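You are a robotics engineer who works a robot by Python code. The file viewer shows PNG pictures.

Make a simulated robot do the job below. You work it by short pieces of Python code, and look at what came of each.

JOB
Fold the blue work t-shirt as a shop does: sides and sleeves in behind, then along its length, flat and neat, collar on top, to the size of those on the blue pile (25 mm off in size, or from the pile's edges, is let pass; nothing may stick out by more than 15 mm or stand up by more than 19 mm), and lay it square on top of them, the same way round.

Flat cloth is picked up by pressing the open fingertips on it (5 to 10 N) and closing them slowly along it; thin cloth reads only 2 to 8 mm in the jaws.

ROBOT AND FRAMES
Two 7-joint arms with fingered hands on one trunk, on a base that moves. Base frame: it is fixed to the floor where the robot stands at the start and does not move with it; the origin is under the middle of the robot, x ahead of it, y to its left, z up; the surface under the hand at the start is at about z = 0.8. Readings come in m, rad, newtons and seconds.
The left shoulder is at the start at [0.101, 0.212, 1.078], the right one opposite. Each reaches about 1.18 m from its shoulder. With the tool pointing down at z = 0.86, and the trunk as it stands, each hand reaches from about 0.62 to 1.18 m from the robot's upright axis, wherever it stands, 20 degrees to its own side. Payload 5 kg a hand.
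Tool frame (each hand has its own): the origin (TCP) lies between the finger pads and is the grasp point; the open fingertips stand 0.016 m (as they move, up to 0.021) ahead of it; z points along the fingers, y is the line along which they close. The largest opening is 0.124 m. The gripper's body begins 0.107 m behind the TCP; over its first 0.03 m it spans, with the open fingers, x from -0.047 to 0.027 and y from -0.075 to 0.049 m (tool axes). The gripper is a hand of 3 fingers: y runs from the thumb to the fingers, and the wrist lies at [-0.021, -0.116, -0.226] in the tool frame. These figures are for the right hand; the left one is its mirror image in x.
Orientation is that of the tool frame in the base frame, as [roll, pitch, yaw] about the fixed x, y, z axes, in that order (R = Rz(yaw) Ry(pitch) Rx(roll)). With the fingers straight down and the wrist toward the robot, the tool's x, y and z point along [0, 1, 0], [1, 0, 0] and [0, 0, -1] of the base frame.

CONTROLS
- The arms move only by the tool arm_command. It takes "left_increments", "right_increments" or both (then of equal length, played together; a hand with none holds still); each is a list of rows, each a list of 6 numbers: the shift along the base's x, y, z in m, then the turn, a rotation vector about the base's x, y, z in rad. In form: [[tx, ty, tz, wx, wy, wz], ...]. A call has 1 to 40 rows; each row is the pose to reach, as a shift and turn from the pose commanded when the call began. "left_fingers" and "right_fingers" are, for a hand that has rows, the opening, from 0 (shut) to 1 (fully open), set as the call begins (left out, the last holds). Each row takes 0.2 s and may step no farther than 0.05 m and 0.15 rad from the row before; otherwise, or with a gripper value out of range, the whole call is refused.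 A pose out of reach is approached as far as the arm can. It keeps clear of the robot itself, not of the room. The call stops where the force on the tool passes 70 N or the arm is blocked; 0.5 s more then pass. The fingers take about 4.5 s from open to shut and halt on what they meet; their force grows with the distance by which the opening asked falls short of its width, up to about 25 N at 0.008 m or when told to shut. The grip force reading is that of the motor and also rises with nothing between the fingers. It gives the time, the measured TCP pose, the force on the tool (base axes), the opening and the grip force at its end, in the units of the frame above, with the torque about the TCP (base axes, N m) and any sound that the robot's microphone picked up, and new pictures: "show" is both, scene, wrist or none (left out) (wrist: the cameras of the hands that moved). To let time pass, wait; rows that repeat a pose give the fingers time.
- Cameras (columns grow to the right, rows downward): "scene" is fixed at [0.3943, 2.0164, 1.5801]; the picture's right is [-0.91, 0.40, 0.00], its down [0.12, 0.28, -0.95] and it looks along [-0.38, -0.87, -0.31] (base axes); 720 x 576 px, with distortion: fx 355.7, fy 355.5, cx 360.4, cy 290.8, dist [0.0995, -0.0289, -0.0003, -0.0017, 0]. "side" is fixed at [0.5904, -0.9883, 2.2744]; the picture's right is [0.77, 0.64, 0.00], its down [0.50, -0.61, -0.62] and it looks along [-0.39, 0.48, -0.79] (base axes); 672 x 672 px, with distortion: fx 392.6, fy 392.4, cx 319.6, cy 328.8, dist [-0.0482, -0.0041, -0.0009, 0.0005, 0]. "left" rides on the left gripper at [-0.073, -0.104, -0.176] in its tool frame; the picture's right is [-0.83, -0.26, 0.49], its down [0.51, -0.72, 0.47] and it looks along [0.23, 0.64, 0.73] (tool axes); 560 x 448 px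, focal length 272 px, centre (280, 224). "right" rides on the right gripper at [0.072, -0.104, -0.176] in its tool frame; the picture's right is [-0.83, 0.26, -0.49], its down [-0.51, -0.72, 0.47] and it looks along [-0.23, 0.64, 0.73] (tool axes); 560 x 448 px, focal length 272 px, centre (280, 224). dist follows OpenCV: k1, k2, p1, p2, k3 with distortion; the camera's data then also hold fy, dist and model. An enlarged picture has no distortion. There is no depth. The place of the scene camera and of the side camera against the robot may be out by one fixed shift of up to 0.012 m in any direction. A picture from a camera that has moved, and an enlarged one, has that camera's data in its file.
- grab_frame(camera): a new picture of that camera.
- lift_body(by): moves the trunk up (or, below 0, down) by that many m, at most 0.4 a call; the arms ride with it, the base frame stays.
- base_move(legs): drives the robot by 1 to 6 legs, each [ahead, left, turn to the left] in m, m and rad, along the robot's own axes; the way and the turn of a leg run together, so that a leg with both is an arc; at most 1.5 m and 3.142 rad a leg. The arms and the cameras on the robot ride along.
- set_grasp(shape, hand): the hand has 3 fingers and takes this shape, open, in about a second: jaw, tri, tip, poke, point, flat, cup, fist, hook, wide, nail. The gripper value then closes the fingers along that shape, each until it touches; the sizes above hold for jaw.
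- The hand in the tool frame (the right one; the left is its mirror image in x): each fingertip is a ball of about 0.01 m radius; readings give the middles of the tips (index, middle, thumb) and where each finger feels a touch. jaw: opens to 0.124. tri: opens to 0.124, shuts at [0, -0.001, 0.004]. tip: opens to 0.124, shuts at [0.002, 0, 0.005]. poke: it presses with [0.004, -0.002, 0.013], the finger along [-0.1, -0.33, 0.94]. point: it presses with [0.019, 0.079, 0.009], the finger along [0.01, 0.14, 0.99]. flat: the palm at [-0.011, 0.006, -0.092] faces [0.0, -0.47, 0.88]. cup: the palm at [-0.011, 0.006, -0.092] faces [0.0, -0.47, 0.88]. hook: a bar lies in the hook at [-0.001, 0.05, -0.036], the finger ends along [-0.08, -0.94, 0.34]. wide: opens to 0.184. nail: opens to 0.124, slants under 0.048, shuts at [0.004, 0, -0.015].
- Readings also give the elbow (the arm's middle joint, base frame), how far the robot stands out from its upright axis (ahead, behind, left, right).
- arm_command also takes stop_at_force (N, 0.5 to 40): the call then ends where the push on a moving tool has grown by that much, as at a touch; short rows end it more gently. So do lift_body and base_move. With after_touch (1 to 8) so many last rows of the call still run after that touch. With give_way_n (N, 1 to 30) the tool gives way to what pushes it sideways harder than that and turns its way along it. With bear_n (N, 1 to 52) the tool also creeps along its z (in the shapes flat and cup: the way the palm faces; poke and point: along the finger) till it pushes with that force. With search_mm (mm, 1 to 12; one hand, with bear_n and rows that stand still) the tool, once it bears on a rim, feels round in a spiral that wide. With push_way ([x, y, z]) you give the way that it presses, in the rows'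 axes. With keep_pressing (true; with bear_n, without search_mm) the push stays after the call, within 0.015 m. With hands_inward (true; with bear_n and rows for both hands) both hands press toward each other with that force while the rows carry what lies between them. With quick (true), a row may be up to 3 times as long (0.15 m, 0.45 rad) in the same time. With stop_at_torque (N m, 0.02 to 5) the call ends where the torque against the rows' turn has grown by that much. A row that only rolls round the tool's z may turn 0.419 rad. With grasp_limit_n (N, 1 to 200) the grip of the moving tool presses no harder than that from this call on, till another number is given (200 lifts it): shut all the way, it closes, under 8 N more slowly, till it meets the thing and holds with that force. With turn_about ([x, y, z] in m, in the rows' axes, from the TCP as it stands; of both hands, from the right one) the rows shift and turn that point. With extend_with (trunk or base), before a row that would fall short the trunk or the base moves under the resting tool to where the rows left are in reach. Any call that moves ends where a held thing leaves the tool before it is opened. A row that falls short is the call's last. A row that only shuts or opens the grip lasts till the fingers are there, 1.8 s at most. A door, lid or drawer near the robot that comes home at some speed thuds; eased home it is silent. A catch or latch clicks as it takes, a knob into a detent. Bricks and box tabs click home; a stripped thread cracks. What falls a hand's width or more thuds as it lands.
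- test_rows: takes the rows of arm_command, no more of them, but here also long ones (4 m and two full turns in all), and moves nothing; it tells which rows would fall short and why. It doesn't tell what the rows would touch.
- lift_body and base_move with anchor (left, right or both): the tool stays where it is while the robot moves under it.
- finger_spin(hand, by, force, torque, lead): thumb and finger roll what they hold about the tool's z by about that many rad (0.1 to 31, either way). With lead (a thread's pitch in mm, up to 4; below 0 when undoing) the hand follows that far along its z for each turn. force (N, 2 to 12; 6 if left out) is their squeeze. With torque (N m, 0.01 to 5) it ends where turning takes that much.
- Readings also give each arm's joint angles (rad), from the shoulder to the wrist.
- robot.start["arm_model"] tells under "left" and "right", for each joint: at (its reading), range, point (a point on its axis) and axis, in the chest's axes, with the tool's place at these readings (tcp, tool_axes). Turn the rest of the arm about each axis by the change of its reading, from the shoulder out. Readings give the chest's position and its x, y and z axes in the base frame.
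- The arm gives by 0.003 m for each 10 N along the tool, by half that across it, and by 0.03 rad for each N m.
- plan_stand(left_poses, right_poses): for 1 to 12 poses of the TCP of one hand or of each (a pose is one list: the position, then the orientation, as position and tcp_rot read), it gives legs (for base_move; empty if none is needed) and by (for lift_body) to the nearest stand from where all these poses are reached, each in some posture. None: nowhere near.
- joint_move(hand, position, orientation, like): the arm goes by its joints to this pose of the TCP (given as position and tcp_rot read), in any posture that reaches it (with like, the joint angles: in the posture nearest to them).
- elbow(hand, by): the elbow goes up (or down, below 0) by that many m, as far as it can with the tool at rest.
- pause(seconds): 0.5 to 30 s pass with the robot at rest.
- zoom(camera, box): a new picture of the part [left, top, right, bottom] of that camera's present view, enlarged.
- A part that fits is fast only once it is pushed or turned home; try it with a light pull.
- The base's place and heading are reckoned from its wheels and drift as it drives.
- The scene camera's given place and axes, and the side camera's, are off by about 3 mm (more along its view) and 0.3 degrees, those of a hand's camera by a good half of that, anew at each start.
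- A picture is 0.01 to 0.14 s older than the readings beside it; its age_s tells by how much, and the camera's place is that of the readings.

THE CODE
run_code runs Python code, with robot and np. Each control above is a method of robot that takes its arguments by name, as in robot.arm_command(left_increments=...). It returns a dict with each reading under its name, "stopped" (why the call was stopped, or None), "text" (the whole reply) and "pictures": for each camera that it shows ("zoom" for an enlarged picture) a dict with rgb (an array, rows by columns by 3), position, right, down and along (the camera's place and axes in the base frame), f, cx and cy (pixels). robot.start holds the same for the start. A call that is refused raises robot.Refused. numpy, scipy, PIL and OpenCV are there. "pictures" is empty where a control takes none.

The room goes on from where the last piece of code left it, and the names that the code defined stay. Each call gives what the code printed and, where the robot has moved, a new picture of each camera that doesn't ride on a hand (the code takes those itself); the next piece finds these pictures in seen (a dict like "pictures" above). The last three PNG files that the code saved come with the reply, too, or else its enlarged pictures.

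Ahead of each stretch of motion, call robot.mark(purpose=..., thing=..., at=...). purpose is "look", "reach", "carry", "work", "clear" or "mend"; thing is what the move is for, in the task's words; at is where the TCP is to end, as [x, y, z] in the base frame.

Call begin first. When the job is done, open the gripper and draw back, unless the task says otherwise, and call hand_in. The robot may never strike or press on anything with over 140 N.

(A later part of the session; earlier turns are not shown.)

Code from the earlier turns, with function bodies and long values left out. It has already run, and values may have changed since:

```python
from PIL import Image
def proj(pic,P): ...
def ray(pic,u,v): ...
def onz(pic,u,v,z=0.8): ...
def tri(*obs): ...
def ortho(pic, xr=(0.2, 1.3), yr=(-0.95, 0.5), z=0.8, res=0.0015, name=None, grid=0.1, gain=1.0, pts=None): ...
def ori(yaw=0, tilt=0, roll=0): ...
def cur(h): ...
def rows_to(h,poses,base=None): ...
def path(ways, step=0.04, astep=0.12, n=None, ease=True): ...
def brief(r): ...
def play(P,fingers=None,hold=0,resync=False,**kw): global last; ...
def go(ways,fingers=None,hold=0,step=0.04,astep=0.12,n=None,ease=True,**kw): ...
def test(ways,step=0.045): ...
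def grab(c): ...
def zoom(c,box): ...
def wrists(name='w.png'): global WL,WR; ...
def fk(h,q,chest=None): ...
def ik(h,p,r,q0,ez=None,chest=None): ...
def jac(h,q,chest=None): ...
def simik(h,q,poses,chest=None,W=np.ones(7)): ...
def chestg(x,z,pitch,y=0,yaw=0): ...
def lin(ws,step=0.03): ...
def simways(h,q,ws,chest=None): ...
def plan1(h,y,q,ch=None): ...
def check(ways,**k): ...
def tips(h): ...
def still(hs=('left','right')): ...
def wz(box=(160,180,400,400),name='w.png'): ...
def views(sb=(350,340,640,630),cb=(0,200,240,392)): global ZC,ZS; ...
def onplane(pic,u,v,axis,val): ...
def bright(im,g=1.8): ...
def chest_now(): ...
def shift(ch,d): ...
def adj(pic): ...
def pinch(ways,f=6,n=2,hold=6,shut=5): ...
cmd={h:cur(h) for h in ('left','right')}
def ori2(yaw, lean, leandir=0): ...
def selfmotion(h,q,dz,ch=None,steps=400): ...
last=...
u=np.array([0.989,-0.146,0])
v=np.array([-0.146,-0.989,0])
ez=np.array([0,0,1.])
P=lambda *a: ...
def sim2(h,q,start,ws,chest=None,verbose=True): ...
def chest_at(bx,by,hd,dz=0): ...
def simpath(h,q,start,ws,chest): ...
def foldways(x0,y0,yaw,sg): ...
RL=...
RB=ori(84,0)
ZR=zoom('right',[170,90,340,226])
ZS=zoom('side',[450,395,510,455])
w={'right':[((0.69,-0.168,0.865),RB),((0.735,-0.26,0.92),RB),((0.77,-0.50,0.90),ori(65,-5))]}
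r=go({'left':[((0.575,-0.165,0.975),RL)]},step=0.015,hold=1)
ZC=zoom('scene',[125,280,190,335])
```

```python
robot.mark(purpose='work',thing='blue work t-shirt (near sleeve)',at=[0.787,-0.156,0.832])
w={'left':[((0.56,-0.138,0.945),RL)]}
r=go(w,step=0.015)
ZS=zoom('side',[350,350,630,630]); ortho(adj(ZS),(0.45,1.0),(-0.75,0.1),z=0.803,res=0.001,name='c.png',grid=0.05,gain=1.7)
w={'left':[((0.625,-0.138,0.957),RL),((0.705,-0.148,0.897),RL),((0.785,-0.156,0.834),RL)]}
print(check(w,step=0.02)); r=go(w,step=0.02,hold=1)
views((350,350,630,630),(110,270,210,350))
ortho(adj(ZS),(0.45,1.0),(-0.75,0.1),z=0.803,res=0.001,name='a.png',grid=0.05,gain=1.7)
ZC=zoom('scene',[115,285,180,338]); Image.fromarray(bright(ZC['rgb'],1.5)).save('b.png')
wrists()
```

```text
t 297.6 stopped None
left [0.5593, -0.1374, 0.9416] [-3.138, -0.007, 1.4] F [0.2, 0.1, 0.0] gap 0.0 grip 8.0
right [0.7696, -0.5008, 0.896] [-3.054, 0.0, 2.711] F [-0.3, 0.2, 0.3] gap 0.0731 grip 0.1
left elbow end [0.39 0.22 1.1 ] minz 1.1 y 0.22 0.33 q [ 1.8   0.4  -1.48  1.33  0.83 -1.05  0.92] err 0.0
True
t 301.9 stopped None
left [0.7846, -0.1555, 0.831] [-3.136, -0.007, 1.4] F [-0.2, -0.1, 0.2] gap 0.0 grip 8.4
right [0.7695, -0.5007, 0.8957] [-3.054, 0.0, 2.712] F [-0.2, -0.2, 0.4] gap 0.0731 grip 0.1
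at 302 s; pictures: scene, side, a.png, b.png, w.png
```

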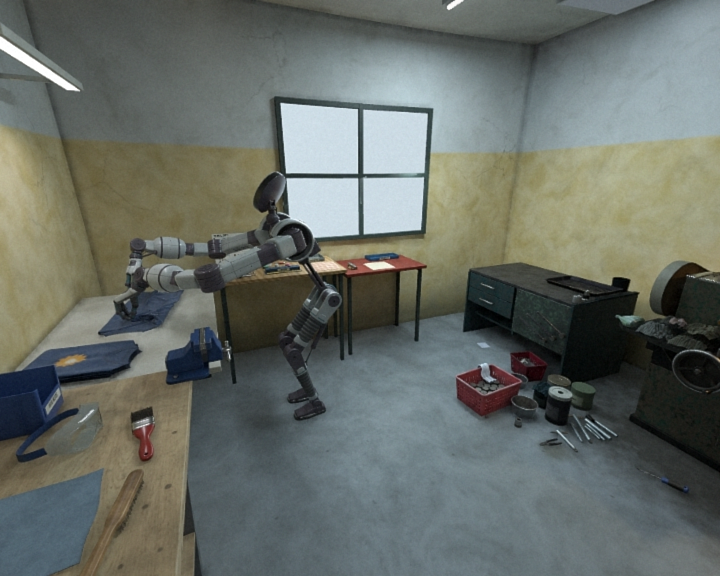

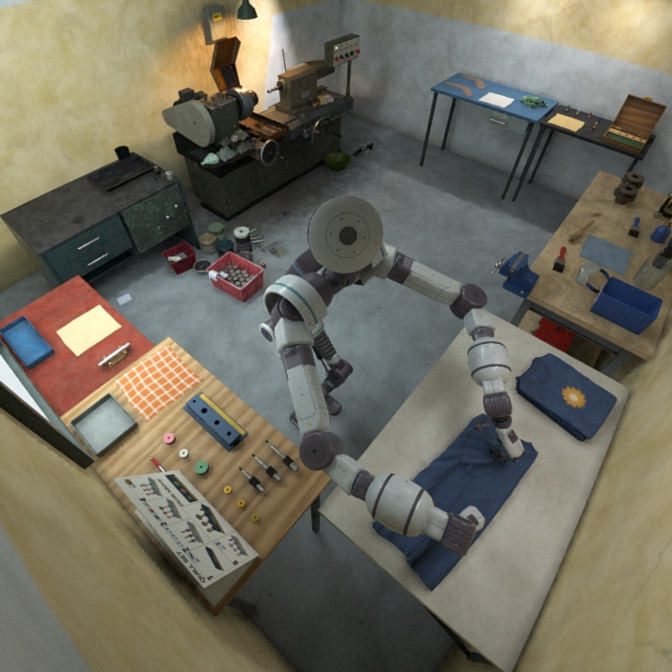

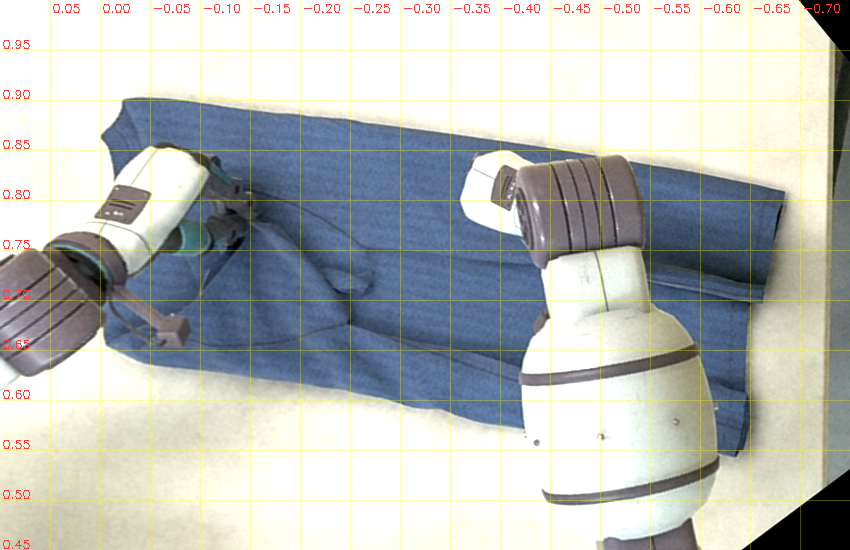

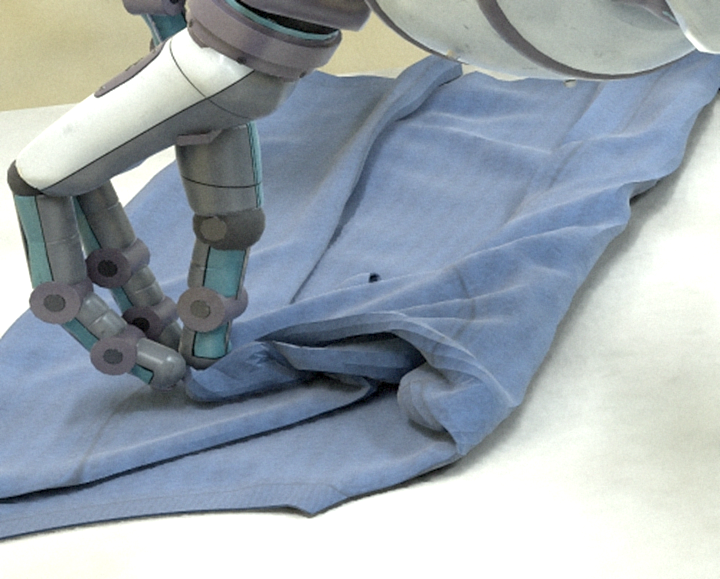

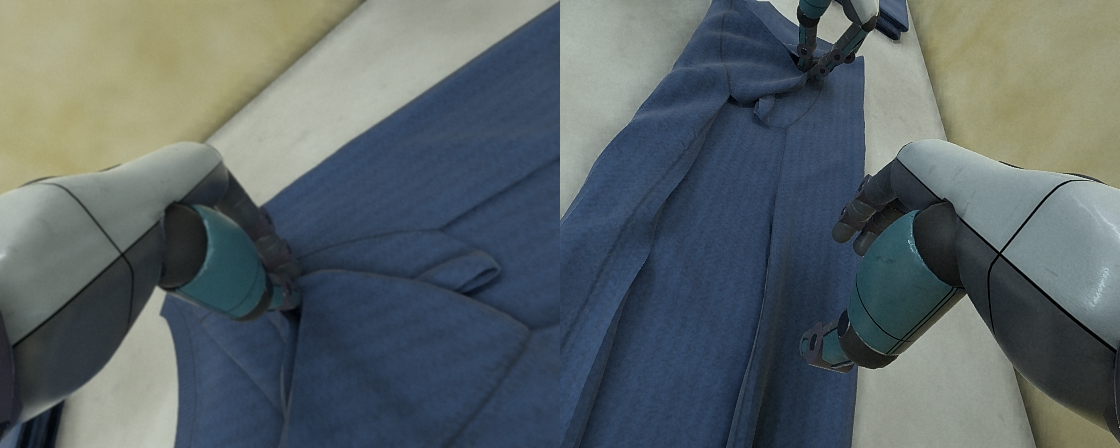

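```python
ZR=zoom('right',[120,0,320,160]); a=bright(ZR['rgb'],1.9)
ZR2=zoom('right',[120,260,340,436]); b=bright(ZR2['rgb'],1.9)
Image.fromarray(np.hstack([a,b])).save('c.png')
ZS=zoom('side',[405,520,475,590]); Image.fromarray(bright(ZS['rgb'],1.7)).save('a.png')
ZC=zoom('scene',[135,283,175,315]); Image.fromarray(bright(ZC['rgb'],1.6)).save('b.png')
```

```text
at 302 s; pictures: c.png, a.png, b.png
```

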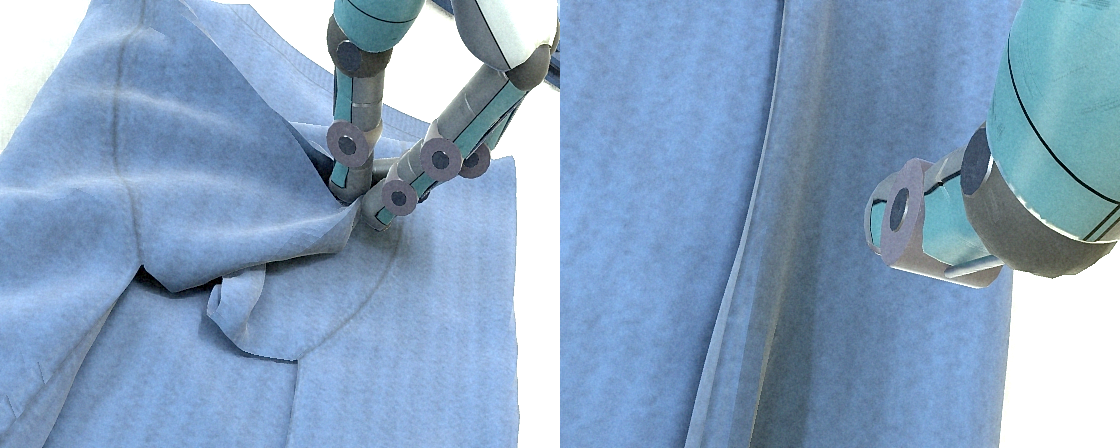

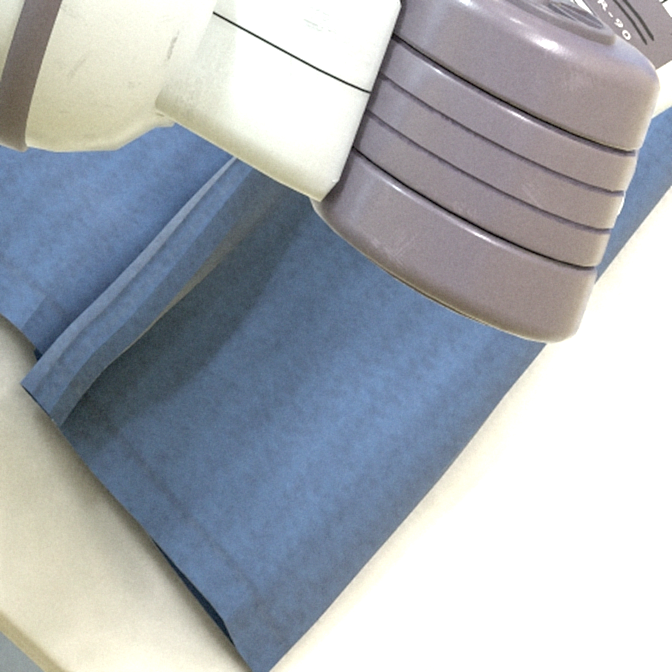

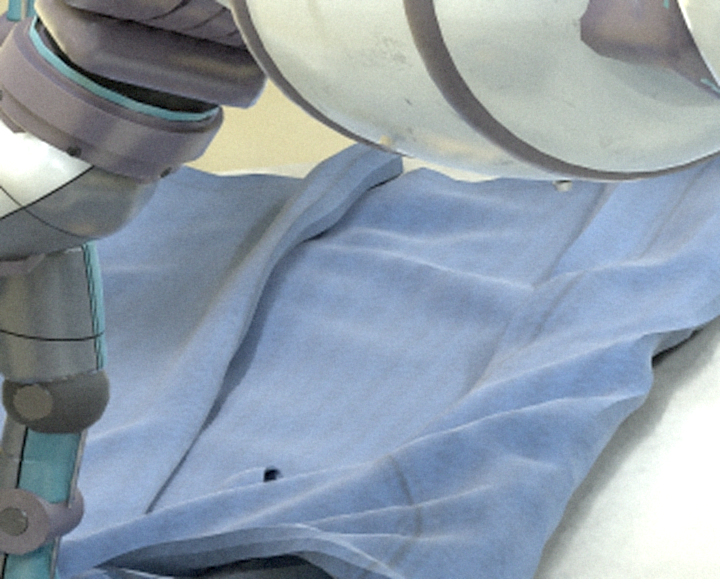

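```python
S=adj(ZS)
for p in [(22,385),(60,425),(130,335),(240,160),(280,190)]: print(p,onz(S,*p,0.82).round(3))
qR=np.array(last['right_joint angles'])
RB=ori(68,0)
ws=[((0.762,-0.60,0.86),RB),((0.755,-0.605,0.828),RB),((0.685,-0.595,0.826),RB)]
sim2('right',qR,cmd['right'],ws)
test({'right':ws});
```

```text
(22, 385) [ 0.697 -0.665  0.82 ]
(60, 425) [ 0.714 -0.667  0.82 ]
(130, 335) [ 0.719 -0.627  0.82 ]
(240, 160) [ 0.722 -0.551  0.82 ]
(280, 190) [ 0.738 -0.551  0.82 ]
   r [ 0.76 -0.6   0.86] q [ 1.62  0.68 -0.75  0.74  1.58 -1.46 -1.31] el [ 0.3  -0.64  1.08] minz 1.07 wr [ 0.74 -0.72  1.09] err 0.0
   r [ 0.76 -0.6   0.83] q [ 1.58  0.68 -0.75  0.73  1.58 -1.44 -1.34] el [ 0.3  -0.64  1.06] minz 1.06 wr [ 0.73 -0.72  1.05] err 0.0
   r [ 0.68 -0.6   0.83] q [ 1.39  0.85 -0.7   1.12  1.63 -1.38 -1.17] el [ 0.22 -0.7   1.03] minz 1.03 wr [ 0.66 -0.71  1.05] err 0.0
every row is in reach
right fingertips at the last pose, as now bent (base frame): [[0.694, -0.55, 0.817], [0.716, -0.558, 0.817], [0.667, -0.64, 0.818]]
at 302 s; pictures: scene, side
```

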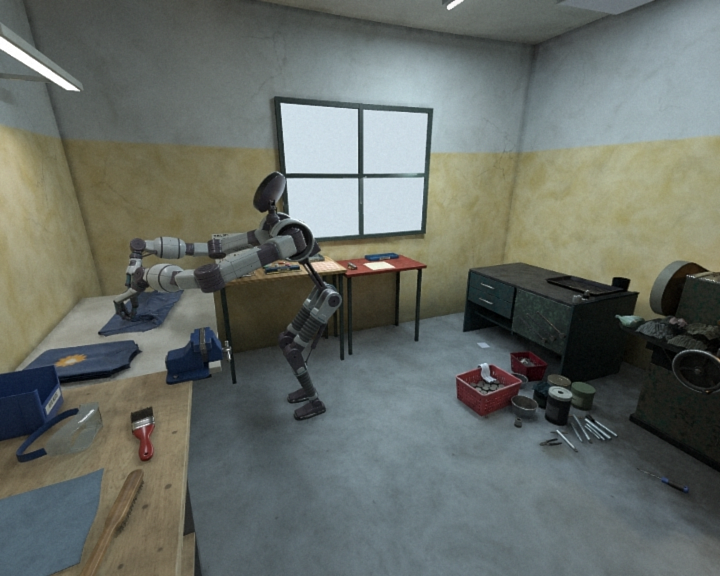

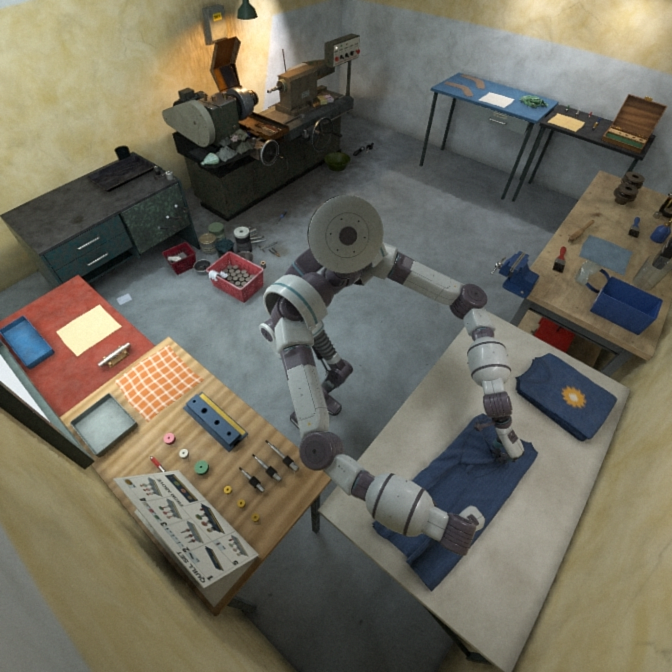

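```python
robot.mark(purpose='work',thing='blue work t-shirt (far flap lip)',at=[0.70,-0.598,0.826])
RB=ori(75,0)
w={'right':[((0.762,-0.595,0.862),RB),((0.757,-0.606,0.829),RB)]}
if check(w,step=0.03):
    r=go(w,step=0.03)
    z=cmd['right'][0][2]+(0.8255-r['right_position'][2])
    r=go({'right':[((0.74,-0.604,z),RB),((0.70,-0.598,z),RB)]},step=0.009)
    r=play(still(['right']),hold=4,bear_n=8,resync=True)
    robot.mark(purpose='clear',thing='blue work t-shirt',at=[0.70,-0.47,0.92])
    w={'right':[((0.70,-0.595,0.86),RB),((0.70,-0.47,0.92),ori(70,0))]}
    check(w,step=0.03); r=go(w,step=0.03)
ZS=zoom('side',[370,490,480,600]); Image.fromarray(bright(ZS['rgb'],1.7)).save('a.png')
ZC=zoom('scene',[135,283,185,323]); Image.fromarray(bright(ZC['rgb'],1.6)).save('b.png')
wrists()
```

```text
right elbow end [ 0.32 -0.62  1.08] minz 1.08 y -0.63 -0.62 q [ 1.64  0.63 -0.77  0.6   1.58 -1.52 -1.5 ] err 0.0
t 304.2 stopped None
left [0.7844, -0.1553, 0.8312] [-3.138, -0.007, 1.4] F [-0.2, 0.0, 0.2] gap 0.0 grip 7.9
right [0.7564, -0.6069, 0.8243] [3.141, 0.004, 2.878] F [0.3, -0.1, 0.4] gap 0.0731 grip 0.0
t 306.8 stopped None
left [0.7844, -0.1551, 0.8311] [-3.138, -0.007, 1.4] F [-0.1, 0.0, 0.2] gap 0.0 grip 7.8
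right [0.6998, -0.5983, 0.8261] [-3.14, 0.004, 2.878] F [0.0, -0.4, 0.4] gap 0.0731 grip 0.1
t 308.3 stopped None
left [0.7842, -0.1553, 0.8313] [-3.138, -0.007, 1.4] F [0.0, 0.0, 0.2] gap 0.0 grip 8.4
right [0.6999, -0.5984, 0.8178] [3.14, 0.006, 2.878] F [-0.1, -0.7, 4.0] gap 0.0749 grip 0.0
right elbow end [ 0.26 -0.67  1.05] minz 1.04 y -0.69 -0.67 q [ 1.5   0.77 -0.73  1.3   1.57 -1.44 -0.91] err 0.0
t 310.5 stopped None
left [0.7845, -0.1552, 0.8312] [-3.138, -0.007, 1.4] F [-0.2, 0.1, 0.0] gap 0.0 grip 7.9
right [0.6994, -0.4696, 0.9179] [-3.133, -0.007, 2.794] F [0.2, 0.1, 0.3] gap 0.0756 grip 0.1
at 311 s; pictures: scene, side, a.png, b.png, w.png
```

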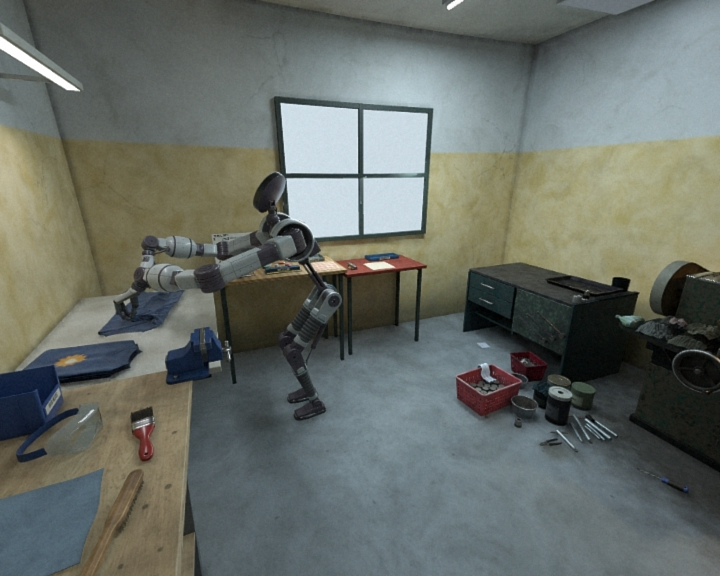

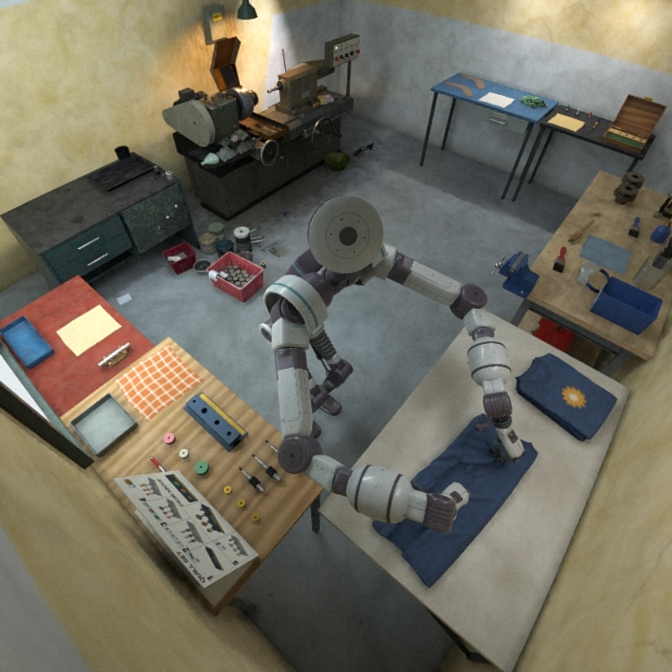

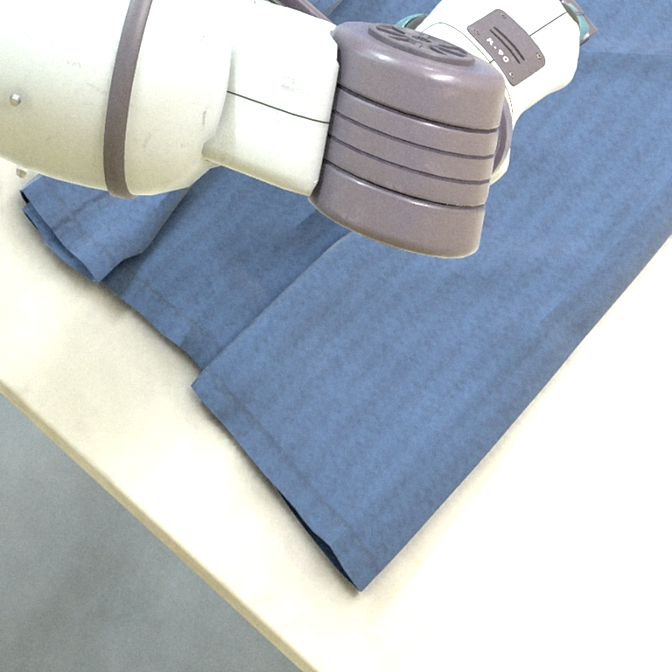

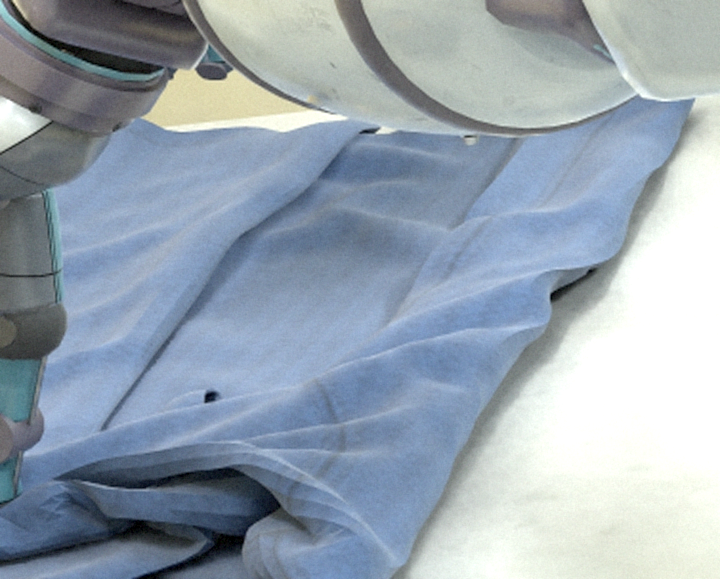

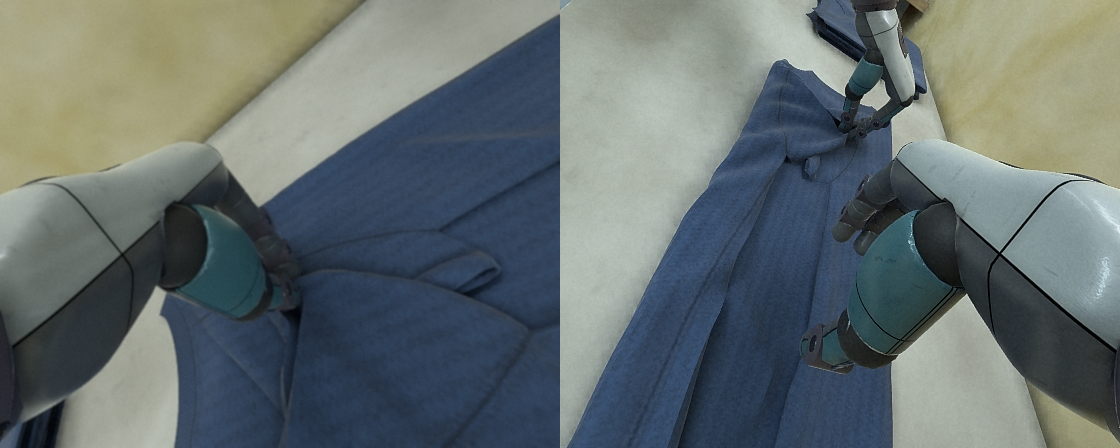

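```python
robot.mark(purpose='clear',thing='blue work t-shirt (near sleeve)',at=[0.82,-0.16,0.87])
pL=cmd['left'][0]
r=go({'left':[(pL+0.018*u-0.003*ez,RL)]},fingers=0.25,n=6,hold=1)
robot.mark(purpose='work',thing='blue work t-shirt (near sleeve)',at=[0.705,-0.148,0.82])
RP=ori(-76,0)
w={'left':[(pL+0.035*u+0.035*ez,RL),((0.76,-0.15,0.90),ori(-45,0)),((0.705,-0.148,0.88),RP)]}
print(check(w,step=0.02)); r=go(w,step=0.02,fingers=0.8)
ZS=zoom('side',[450,405,530,485]); Image.fromarray(bright(ZS['rgb'],1.7)).save('a.png')
ZC=zoom('scene',[118,295,168,335]); Image.fromarray(bright(ZC['rgb'],1.5)).save('b.png')
ZR=zoom('right',[170,50,330,200]); Image.fromarray(bright(ZR['rgb'],1.8)).save('c.png')
```

```text
t 312.0 stopped None
left [0.8019, -0.1581, 0.8282] [-3.138, -0.007, 1.4] F [-0.1, 0.1, 0.1] gap 0.031 grip 0.1
right [0.6994, -0.4704, 0.9177] [-3.136, -0.007, 2.794] F [0.1, 0.0, 0.5] gap 0.0756 grip 0.0
left elbow end [0.37 0.27 1.1 ] minz 1.1 y 0.19 0.27 q [ 1.78  0.5  -1.34  1.34  1.65 -1.05 -0.61] err 0.0
True
t 315.7 stopped None
left [0.7044, -0.1473, 0.8768] [-3.139, -0.005, 0.249] F [0.1, 0.3, -0.1] gap 0.1012 grip 0.0
right [0.6993, -0.4705, 0.9177] [-3.136, -0.007, 2.794] F [-0.1, -0.4, 0.1] gap 0.0756 grip 0.0
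at 316 s; pictures: scene, side, a.png, b.png, c.png
```

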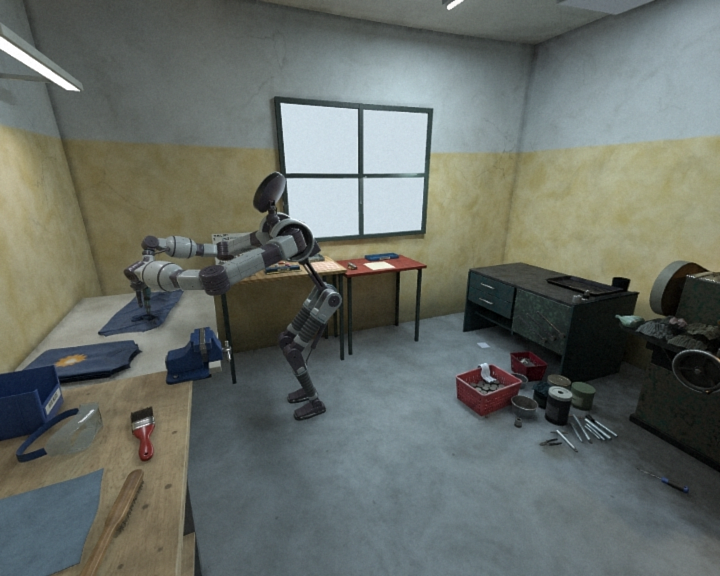

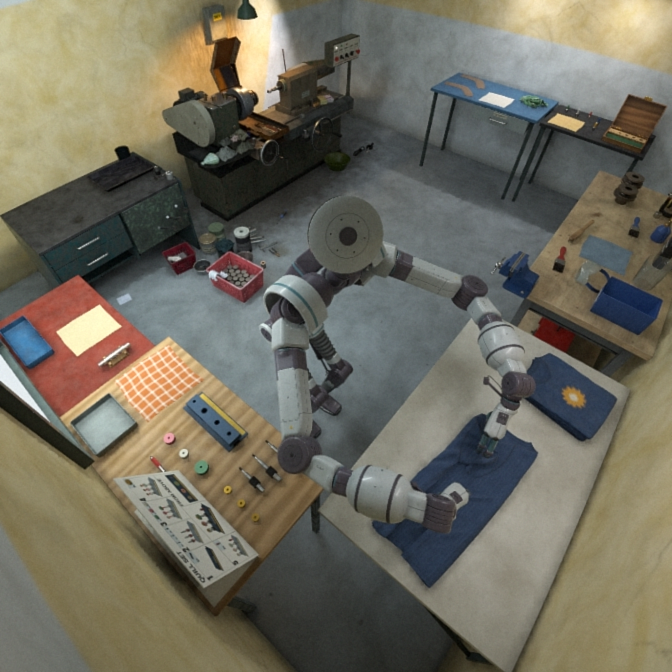

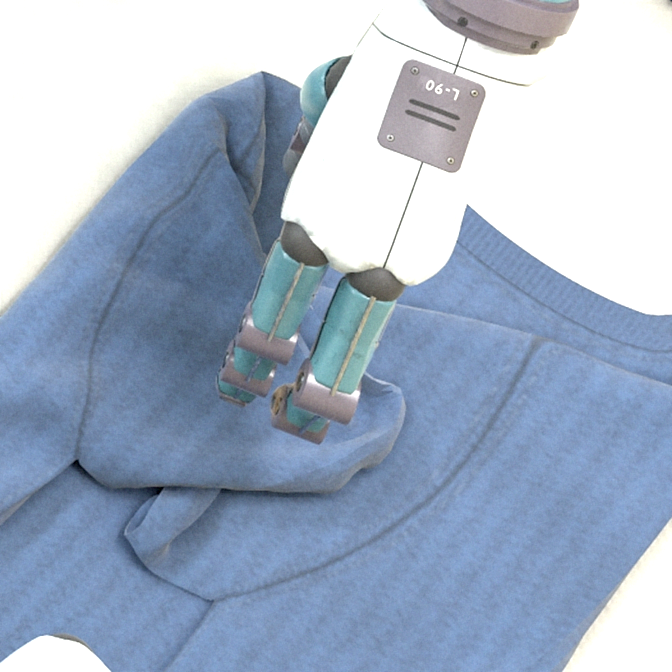

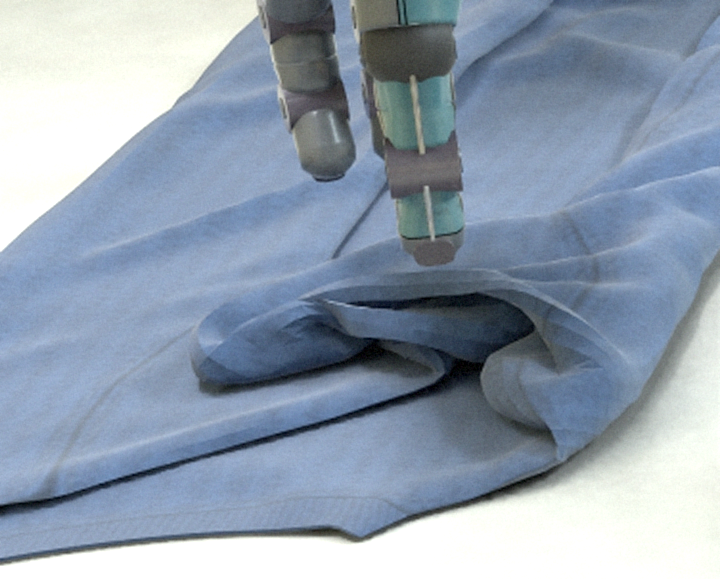

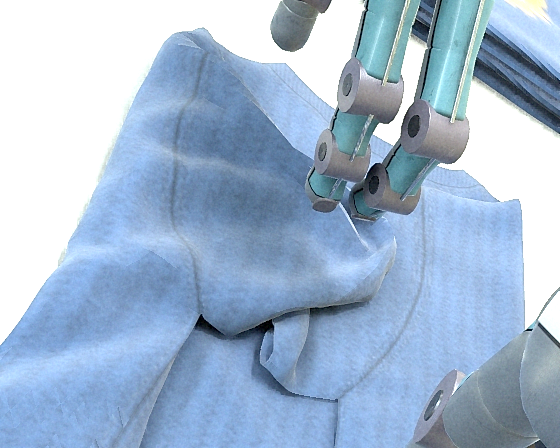

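```python
RP=ori(-72,0)
r=go({'left':[((0.697,-0.148,0.835),RP)]},step=0.015)
r=play(still(['left']),hold=6,bear_n=8,resync=True)
ZC=zoom('scene',[118,295,168,335]); Image.fromarray(bright(ZC['rgb'],1.5)).save('a.png')
r=go({'left':[((0.70,-0.148,0.878),RP)]},step=0.02,hold=1)
ZC=zoom('scene',[118,295,168,335]); Image.fromarray(bright(ZC['rgb'],1.5)).save('b.png')
ZR=zoom('right',[170,50,330,200]); Image.fromarray(bright(ZR['rgb'],1.8)).save('c.png')
```

```text
t 317.5 stopped None
left [0.697, -0.1473, 0.8317] [-3.139, -0.002, 0.314] F [0.0, 0.1, 0.1] gap 0.1015 grip 7.4
right [0.6993, -0.4704, 0.9177] [-3.136, -0.007, 2.794] F [-0.3, -0.2, 0.2] gap 0.0756 grip 0.2
t 319.3 stopped None
left [0.6973, -0.1478, 0.8186] [3.137, -0.005, 0.314] F [-0.1, 0.0, 5.6] gap 0.0925 grip 0.6
right [0.6989, -0.4703, 0.918] [-3.136, -0.007, 2.794] F [-0.2, -0.2, 0.1] gap 0.0756 grip 0.1
t 320.6 stopped stopped in row 5 (left hand): the held thing left the tool; the commanded pose is now the measured one
left [0.6981, -0.1473, 0.8649] [-3.135, 0.004, 0.323] F [0.1, 0.4, -0.2] gap 0.0997 grip 0.0
right [0.6992, -0.4705, 0.9178] [-3.136, -0.007, 2.794] F [-0.1, -0.1, 0.0] gap 0.0756 grip 0.0
at 321 s; pictures: scene, side, a.png, b.png, c.png
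```

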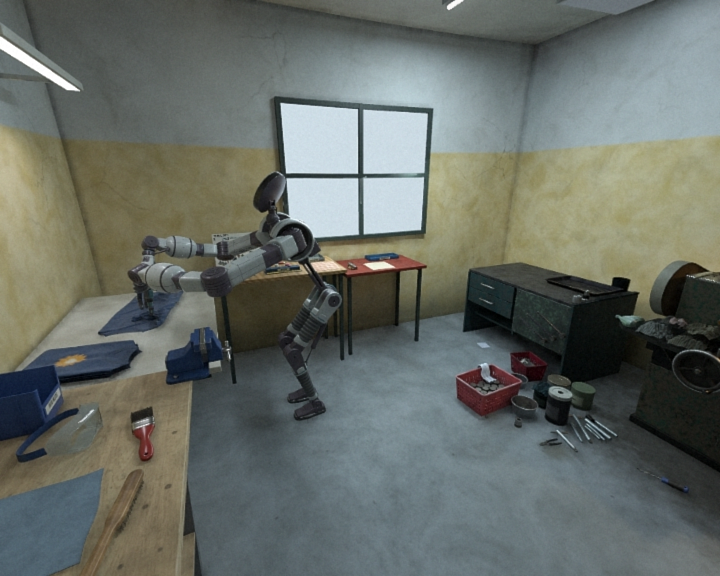

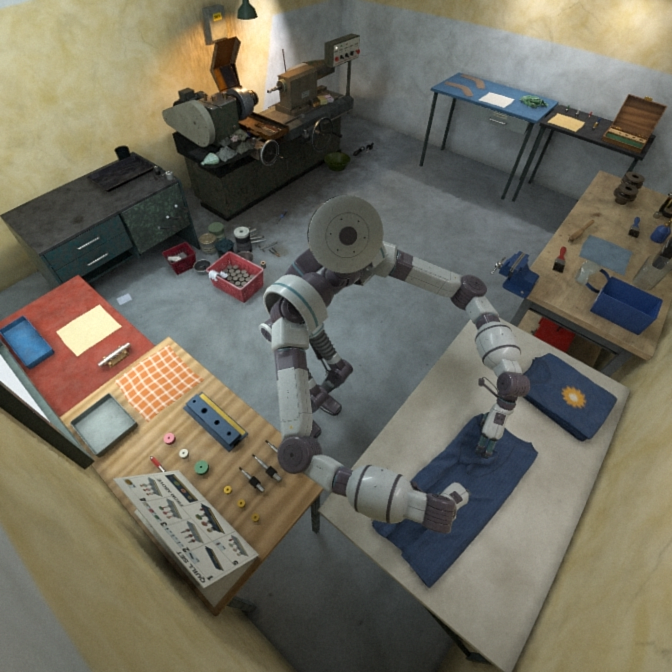

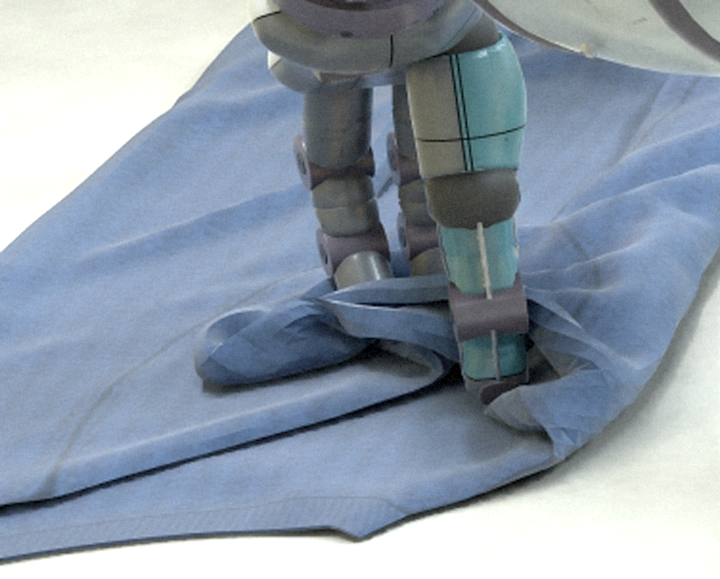

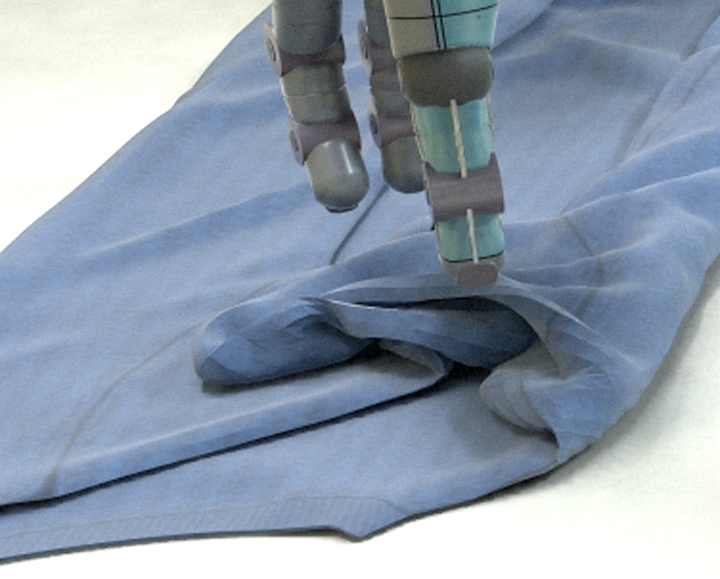

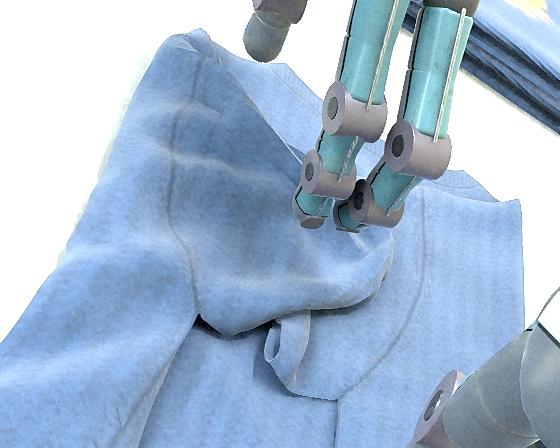

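```python
qL=np.array(last['left_joint angles']); qR=np.array(last['right_joint angles'])
O=P(0.789,0.0075,0)
def W(w_,v_,z): return tuple(O-w_*u+v_*v+ez*z)
print(np.round(W(0.335,0.135,0.8),3),np.round(W(0.30,0.29,0.8),3))
sim2('left',qL,cmd['left'],[((0.772,-0.168,0.83),ori(-15,0)),((0.63,-0.14,0.96),ori(-15,0)),((0.455,-0.105,0.83),ori(-15,0)),((0.45,-0.09,0.815),ori(-45,0)),((0.63,-0.12,0.99),ori(-45,0)),((0.80,-0.135,0.835),ori2(-45,-30,-8))])
for yw in (20,40,60):
    sim2('right',qR,cmd['right'],[((0.47,-0.26,0.89),ori(yw,0)),((0.46,-0.228,0.815),ori(yw,0)),((0.61,-0.25,0.95),ori(yw,0)),((0.74,-0.27,0.835),ori2(yw,-30,-8))])
ZS=zoom('side',[450,405,530,485]); ZL=zoom('left',[140,180,560,448]); Image.fromarray(bright(ZS['rgb'],1.7)).save('a.png'); Image.fromarray(bright(ZL['rgb'],1.6)).save('b.png')
```

```text
[ 0.438 -0.077  0.8  ] [ 0.45  -0.236  0.8  ]
   l [ 0.77 -0.17  0.83] q [ 1.76  0.4  -1.44  1.36  0.83 -1.04  0.83] el [0.38 0.22 1.09] minz 1.09 wr [ 0.67 -0.12  1.06] err 0.0
   l [ 0.63 -0.14  0.96] q [ 1.86  0.62 -1.38  1.89  0.88 -1.33  1.02] el [0.35 0.32 1.14] minz 1.09 wr [ 0.52 -0.09  1.19] err 0.0
   l [ 0.46 -0.1   0.83] q [ 1.63  0.79 -1.51  2.28  0.55 -1.36  1.28] el [0.28 0.38 1.07] minz 1.07 wr [ 0.35 -0.05  1.06] err 0.0
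   l [ 0.45 -0.09  0.82] q [ 1.7   0.91 -1.6   2.22  0.79 -0.92  0.71] el [0.25 0.42 1.1 ] minz 1.07 wr [0.38 0.01 1.04] err 0.0
   l [ 0.63 -0.12  0.99] q [ 1.99  0.72 -1.48  1.82  1.3  -1.01  0.37] el [0.33 0.35 1.19] minz 1.12 wr [ 0.56 -0.02  1.22] err 0.0
   l [ 0.8  -0.14  0.84] q [ 1.88  0.1  -1.47  0.46  1.78 -1.35 -0.37] el [0.42 0.08 1.13] minz 1.13 wr [ 0.84 -0.05  1.07] err 0.02
   r [ 0.47 -0.26  0.89] q [ 1.19  0.83 -0.83  2.31  0.69 -1.47  0.76] el [ 0.18 -0.69  0.97] minz 0.97 wr [ 0.37 -0.32  1.12] err 0.0
   r [ 0.46 -0.23  0.82] q [ 1.09  0.77 -0.92  2.26  0.52 -1.4   0.79] el [ 0.16 -0.67  0.93] minz 0.93 wr [ 0.36 -0.29  1.04] err 0.0
   r [ 0.61 -0.25  0.95] q [ 1.4   0.67 -0.81  1.97  0.8  -1.48  0.59] el [ 0.26 -0.63  1.  ] minz 0.94 wr [ 0.51 -0.31  1.18] err 0.0
   r [ 0.74 -0.27  0.84] q [ 1.57  0.38 -0.86  1.05  1.12 -1.53  0.18] el [ 0.35 -0.51  1.02] minz 1.0 wr [ 0.76 -0.35  1.08] err 0.0
   r [ 0.47 -0.26  0.89] q [ 1.19  0.88 -0.8   2.25  0.93 -1.3   0.38] el [ 0.17 -0.71  0.99] minz 0.99 wr [ 0.4  -0.35  1.12] err 0.0
   r [ 0.46 -0.23  0.82] q [ 1.1   0.82 -0.88  2.21  0.77 -1.23  0.4 ] el [ 0.16 -0.69  0.95] minz 0.95 wr [ 0.39 -0.32  1.04] err 0.0
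   r [ 0.61 -0.25  0.95] q [ 1.42  0.7  -0.8   1.9   1.04 -1.36  0.21] el [ 0.26 -0.65  1.01] minz 0.95 wr [ 0.54 -0.34  1.18] err 0.0
   r [ 0.74 -0.27  0.84] q [ 1.6   0.37 -0.87  0.92  1.34 -1.5  -0.21] el [ 0.36 -0.5   1.04] minz 1.01 wr [ 0.78 -0.38  1.06] err 0.0
   r [ 0.47 -0.26  0.89] q [ 1.22  0.88 -0.79  2.16  1.2  -1.24 -0.05] el [ 0.17 -0.71  0.99] minz 0.99 wr [ 0.43 -0.37  1.12] err 0.0
   r [ 0.46 -0.23  0.82] q [ 1.13  0.83 -0.86  2.13  1.06 -1.16 -0.04] el [ 0.16 -0.69  0.96] minz 0.96 wr [ 0.42 -0.34  1.04] err 0.0
   r [ 0.61 -0.25  0.95] q [ 1.45  0.69 -0.8   1.8   1.29 -1.34 -0.21] el [ 0.27 -0.64  1.02] minz 0.96 wr [ 0.57 -0.36  1.18] err 0.0
   r [ 0.74 -0.27  0.84] q [ 1.66  0.3  -0.88  0.69  1.53 -1.57 -0.65] el [ 0.38 -0.47  1.06] minz 1.01 wr [ 0.82 -0.4   1.04] err 0.0
at 321 s; pictures: a.png, b.png
```

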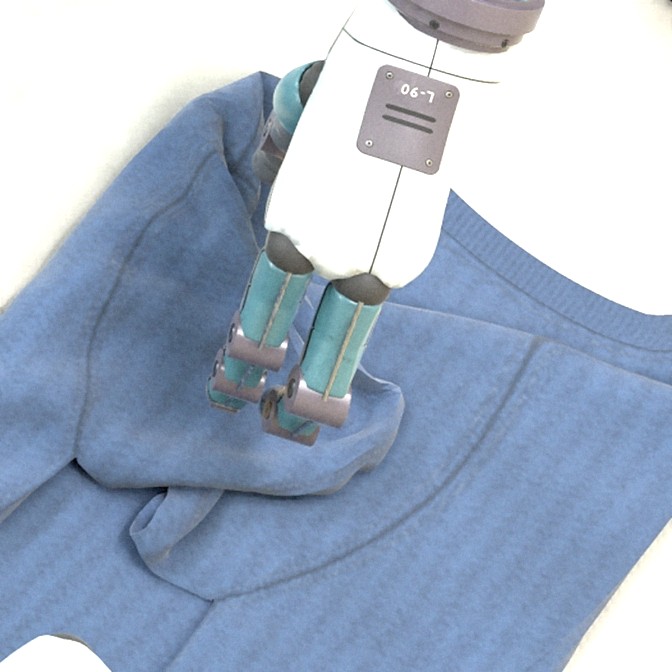

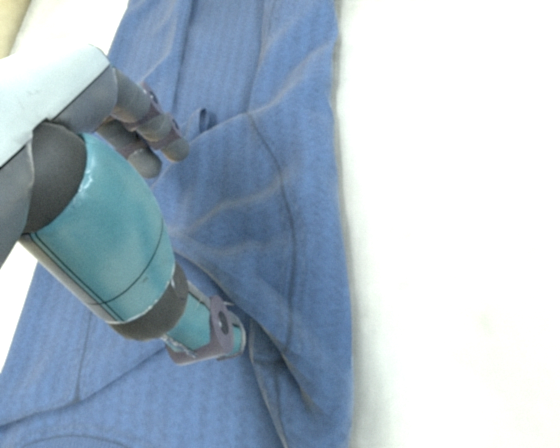

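```python
S=adj(ZS)
for p in [(402,395),(385,450),(340,485),(360,400),(330,430)]: print(p,onz(S,*p,0.825).round(3))
robot.mark(purpose='mend',thing='blue work t-shirt (near sleeve)',at=[0.765,-0.166,0.828])
RL=ori(-25,0)
w={'left':[((0.745,-0.16,0.885),ori(-45,0)),((0.765,-0.166,0.862),RL),((0.765,-0.166,0.831),RL)]}
print(check(w,step=0.025)); r=go(w,step=0.025,fingers=0.36)
r=play(still(['left']),fingers=0.0,hold=4,grasp_limit_n=8)
robot.mark(purpose='mend',thing='blue work t-shirt (near sleeve)',at=[0.48,-0.112,0.86])
RL=ori(-15,0)
w={'left':[((0.74,-0.16,0.90),RL),((0.645,-0.145,0.965),RL),((0.55,-0.125,0.93),RL),((0.485,-0.112,0.86),RL)]}
print(check(w,step=0.025)); r=go(w,step=0.025,hold=1)
views((350,350,630,630),(110,270,210,350))
ortho(adj(ZS),(0.38,0.95),(-0.75,0.1),z=0.803,res=0.001,name='a.png',grid=0.05,gain=1.7)
ZC=zoom('scene',[130,280,205,340]); Image.fromarray(bright(ZC['rgb'],1.5)).save('b.png')
wrists()
```

```text
(402, 395) [ 0.776 -0.133  0.825]
(385, 450) [ 0.781 -0.163  0.825]
(340, 485) [ 0.772 -0.192  0.825]
(360, 400) [ 0.762 -0.148  0.825]
(330, 430) [ 0.757 -0.17   0.825]
left elbow end [0.38 0.23 1.09] minz 1.09 y 0.23 0.27 q [ 1.78  0.43 -1.46  1.37  0.95 -0.95  0.62] err 0.0
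True
t 323.3 stopped None
left [0.7658, -0.166, 0.8312] [3.14, -0.004, 1.135] F [0.2, 0.3, 0.2] gap 0.0443 grip 0.0
right [0.6994, -0.4703, 0.9178] [-3.136, -0.007, 2.794] F [-0.1, 0.1, 0.0] gap 0.0756 grip 0.1
t 326.3 stopped None
left [0.7657, -0.166, 0.8312] [3.14, -0.003, 1.133] F [0.3, 0.0, 0.1] gap 0.0 grip 7.9
right [0.6993, -0.4704, 0.9177] [-3.136, -0.007, 2.794] F [-0.1, 0.1, 0.0] gap 0.0756 grip 0.1
left elbow end [0.29 0.37 1.09] minz 1.09 y 0.24 0.37 q [ 1.7   0.77 -1.49  2.23  0.64 -1.36  1.25] err 0.0
True
t 330.7 stopped None
left [0.4854, -0.1118, 0.8596] [3.14, -0.002, 1.309] F [0.1, 0.0, -0.1] gap 0.0 grip 8.2
right [0.6993, -0.4704, 0.9177] [-3.136, -0.007, 2.794] F [0.1, -0.2, 0.2] gap 0.0756 grip 0.1
at 331 s; pictures: scene, side, a.png, b.png, w.png
```

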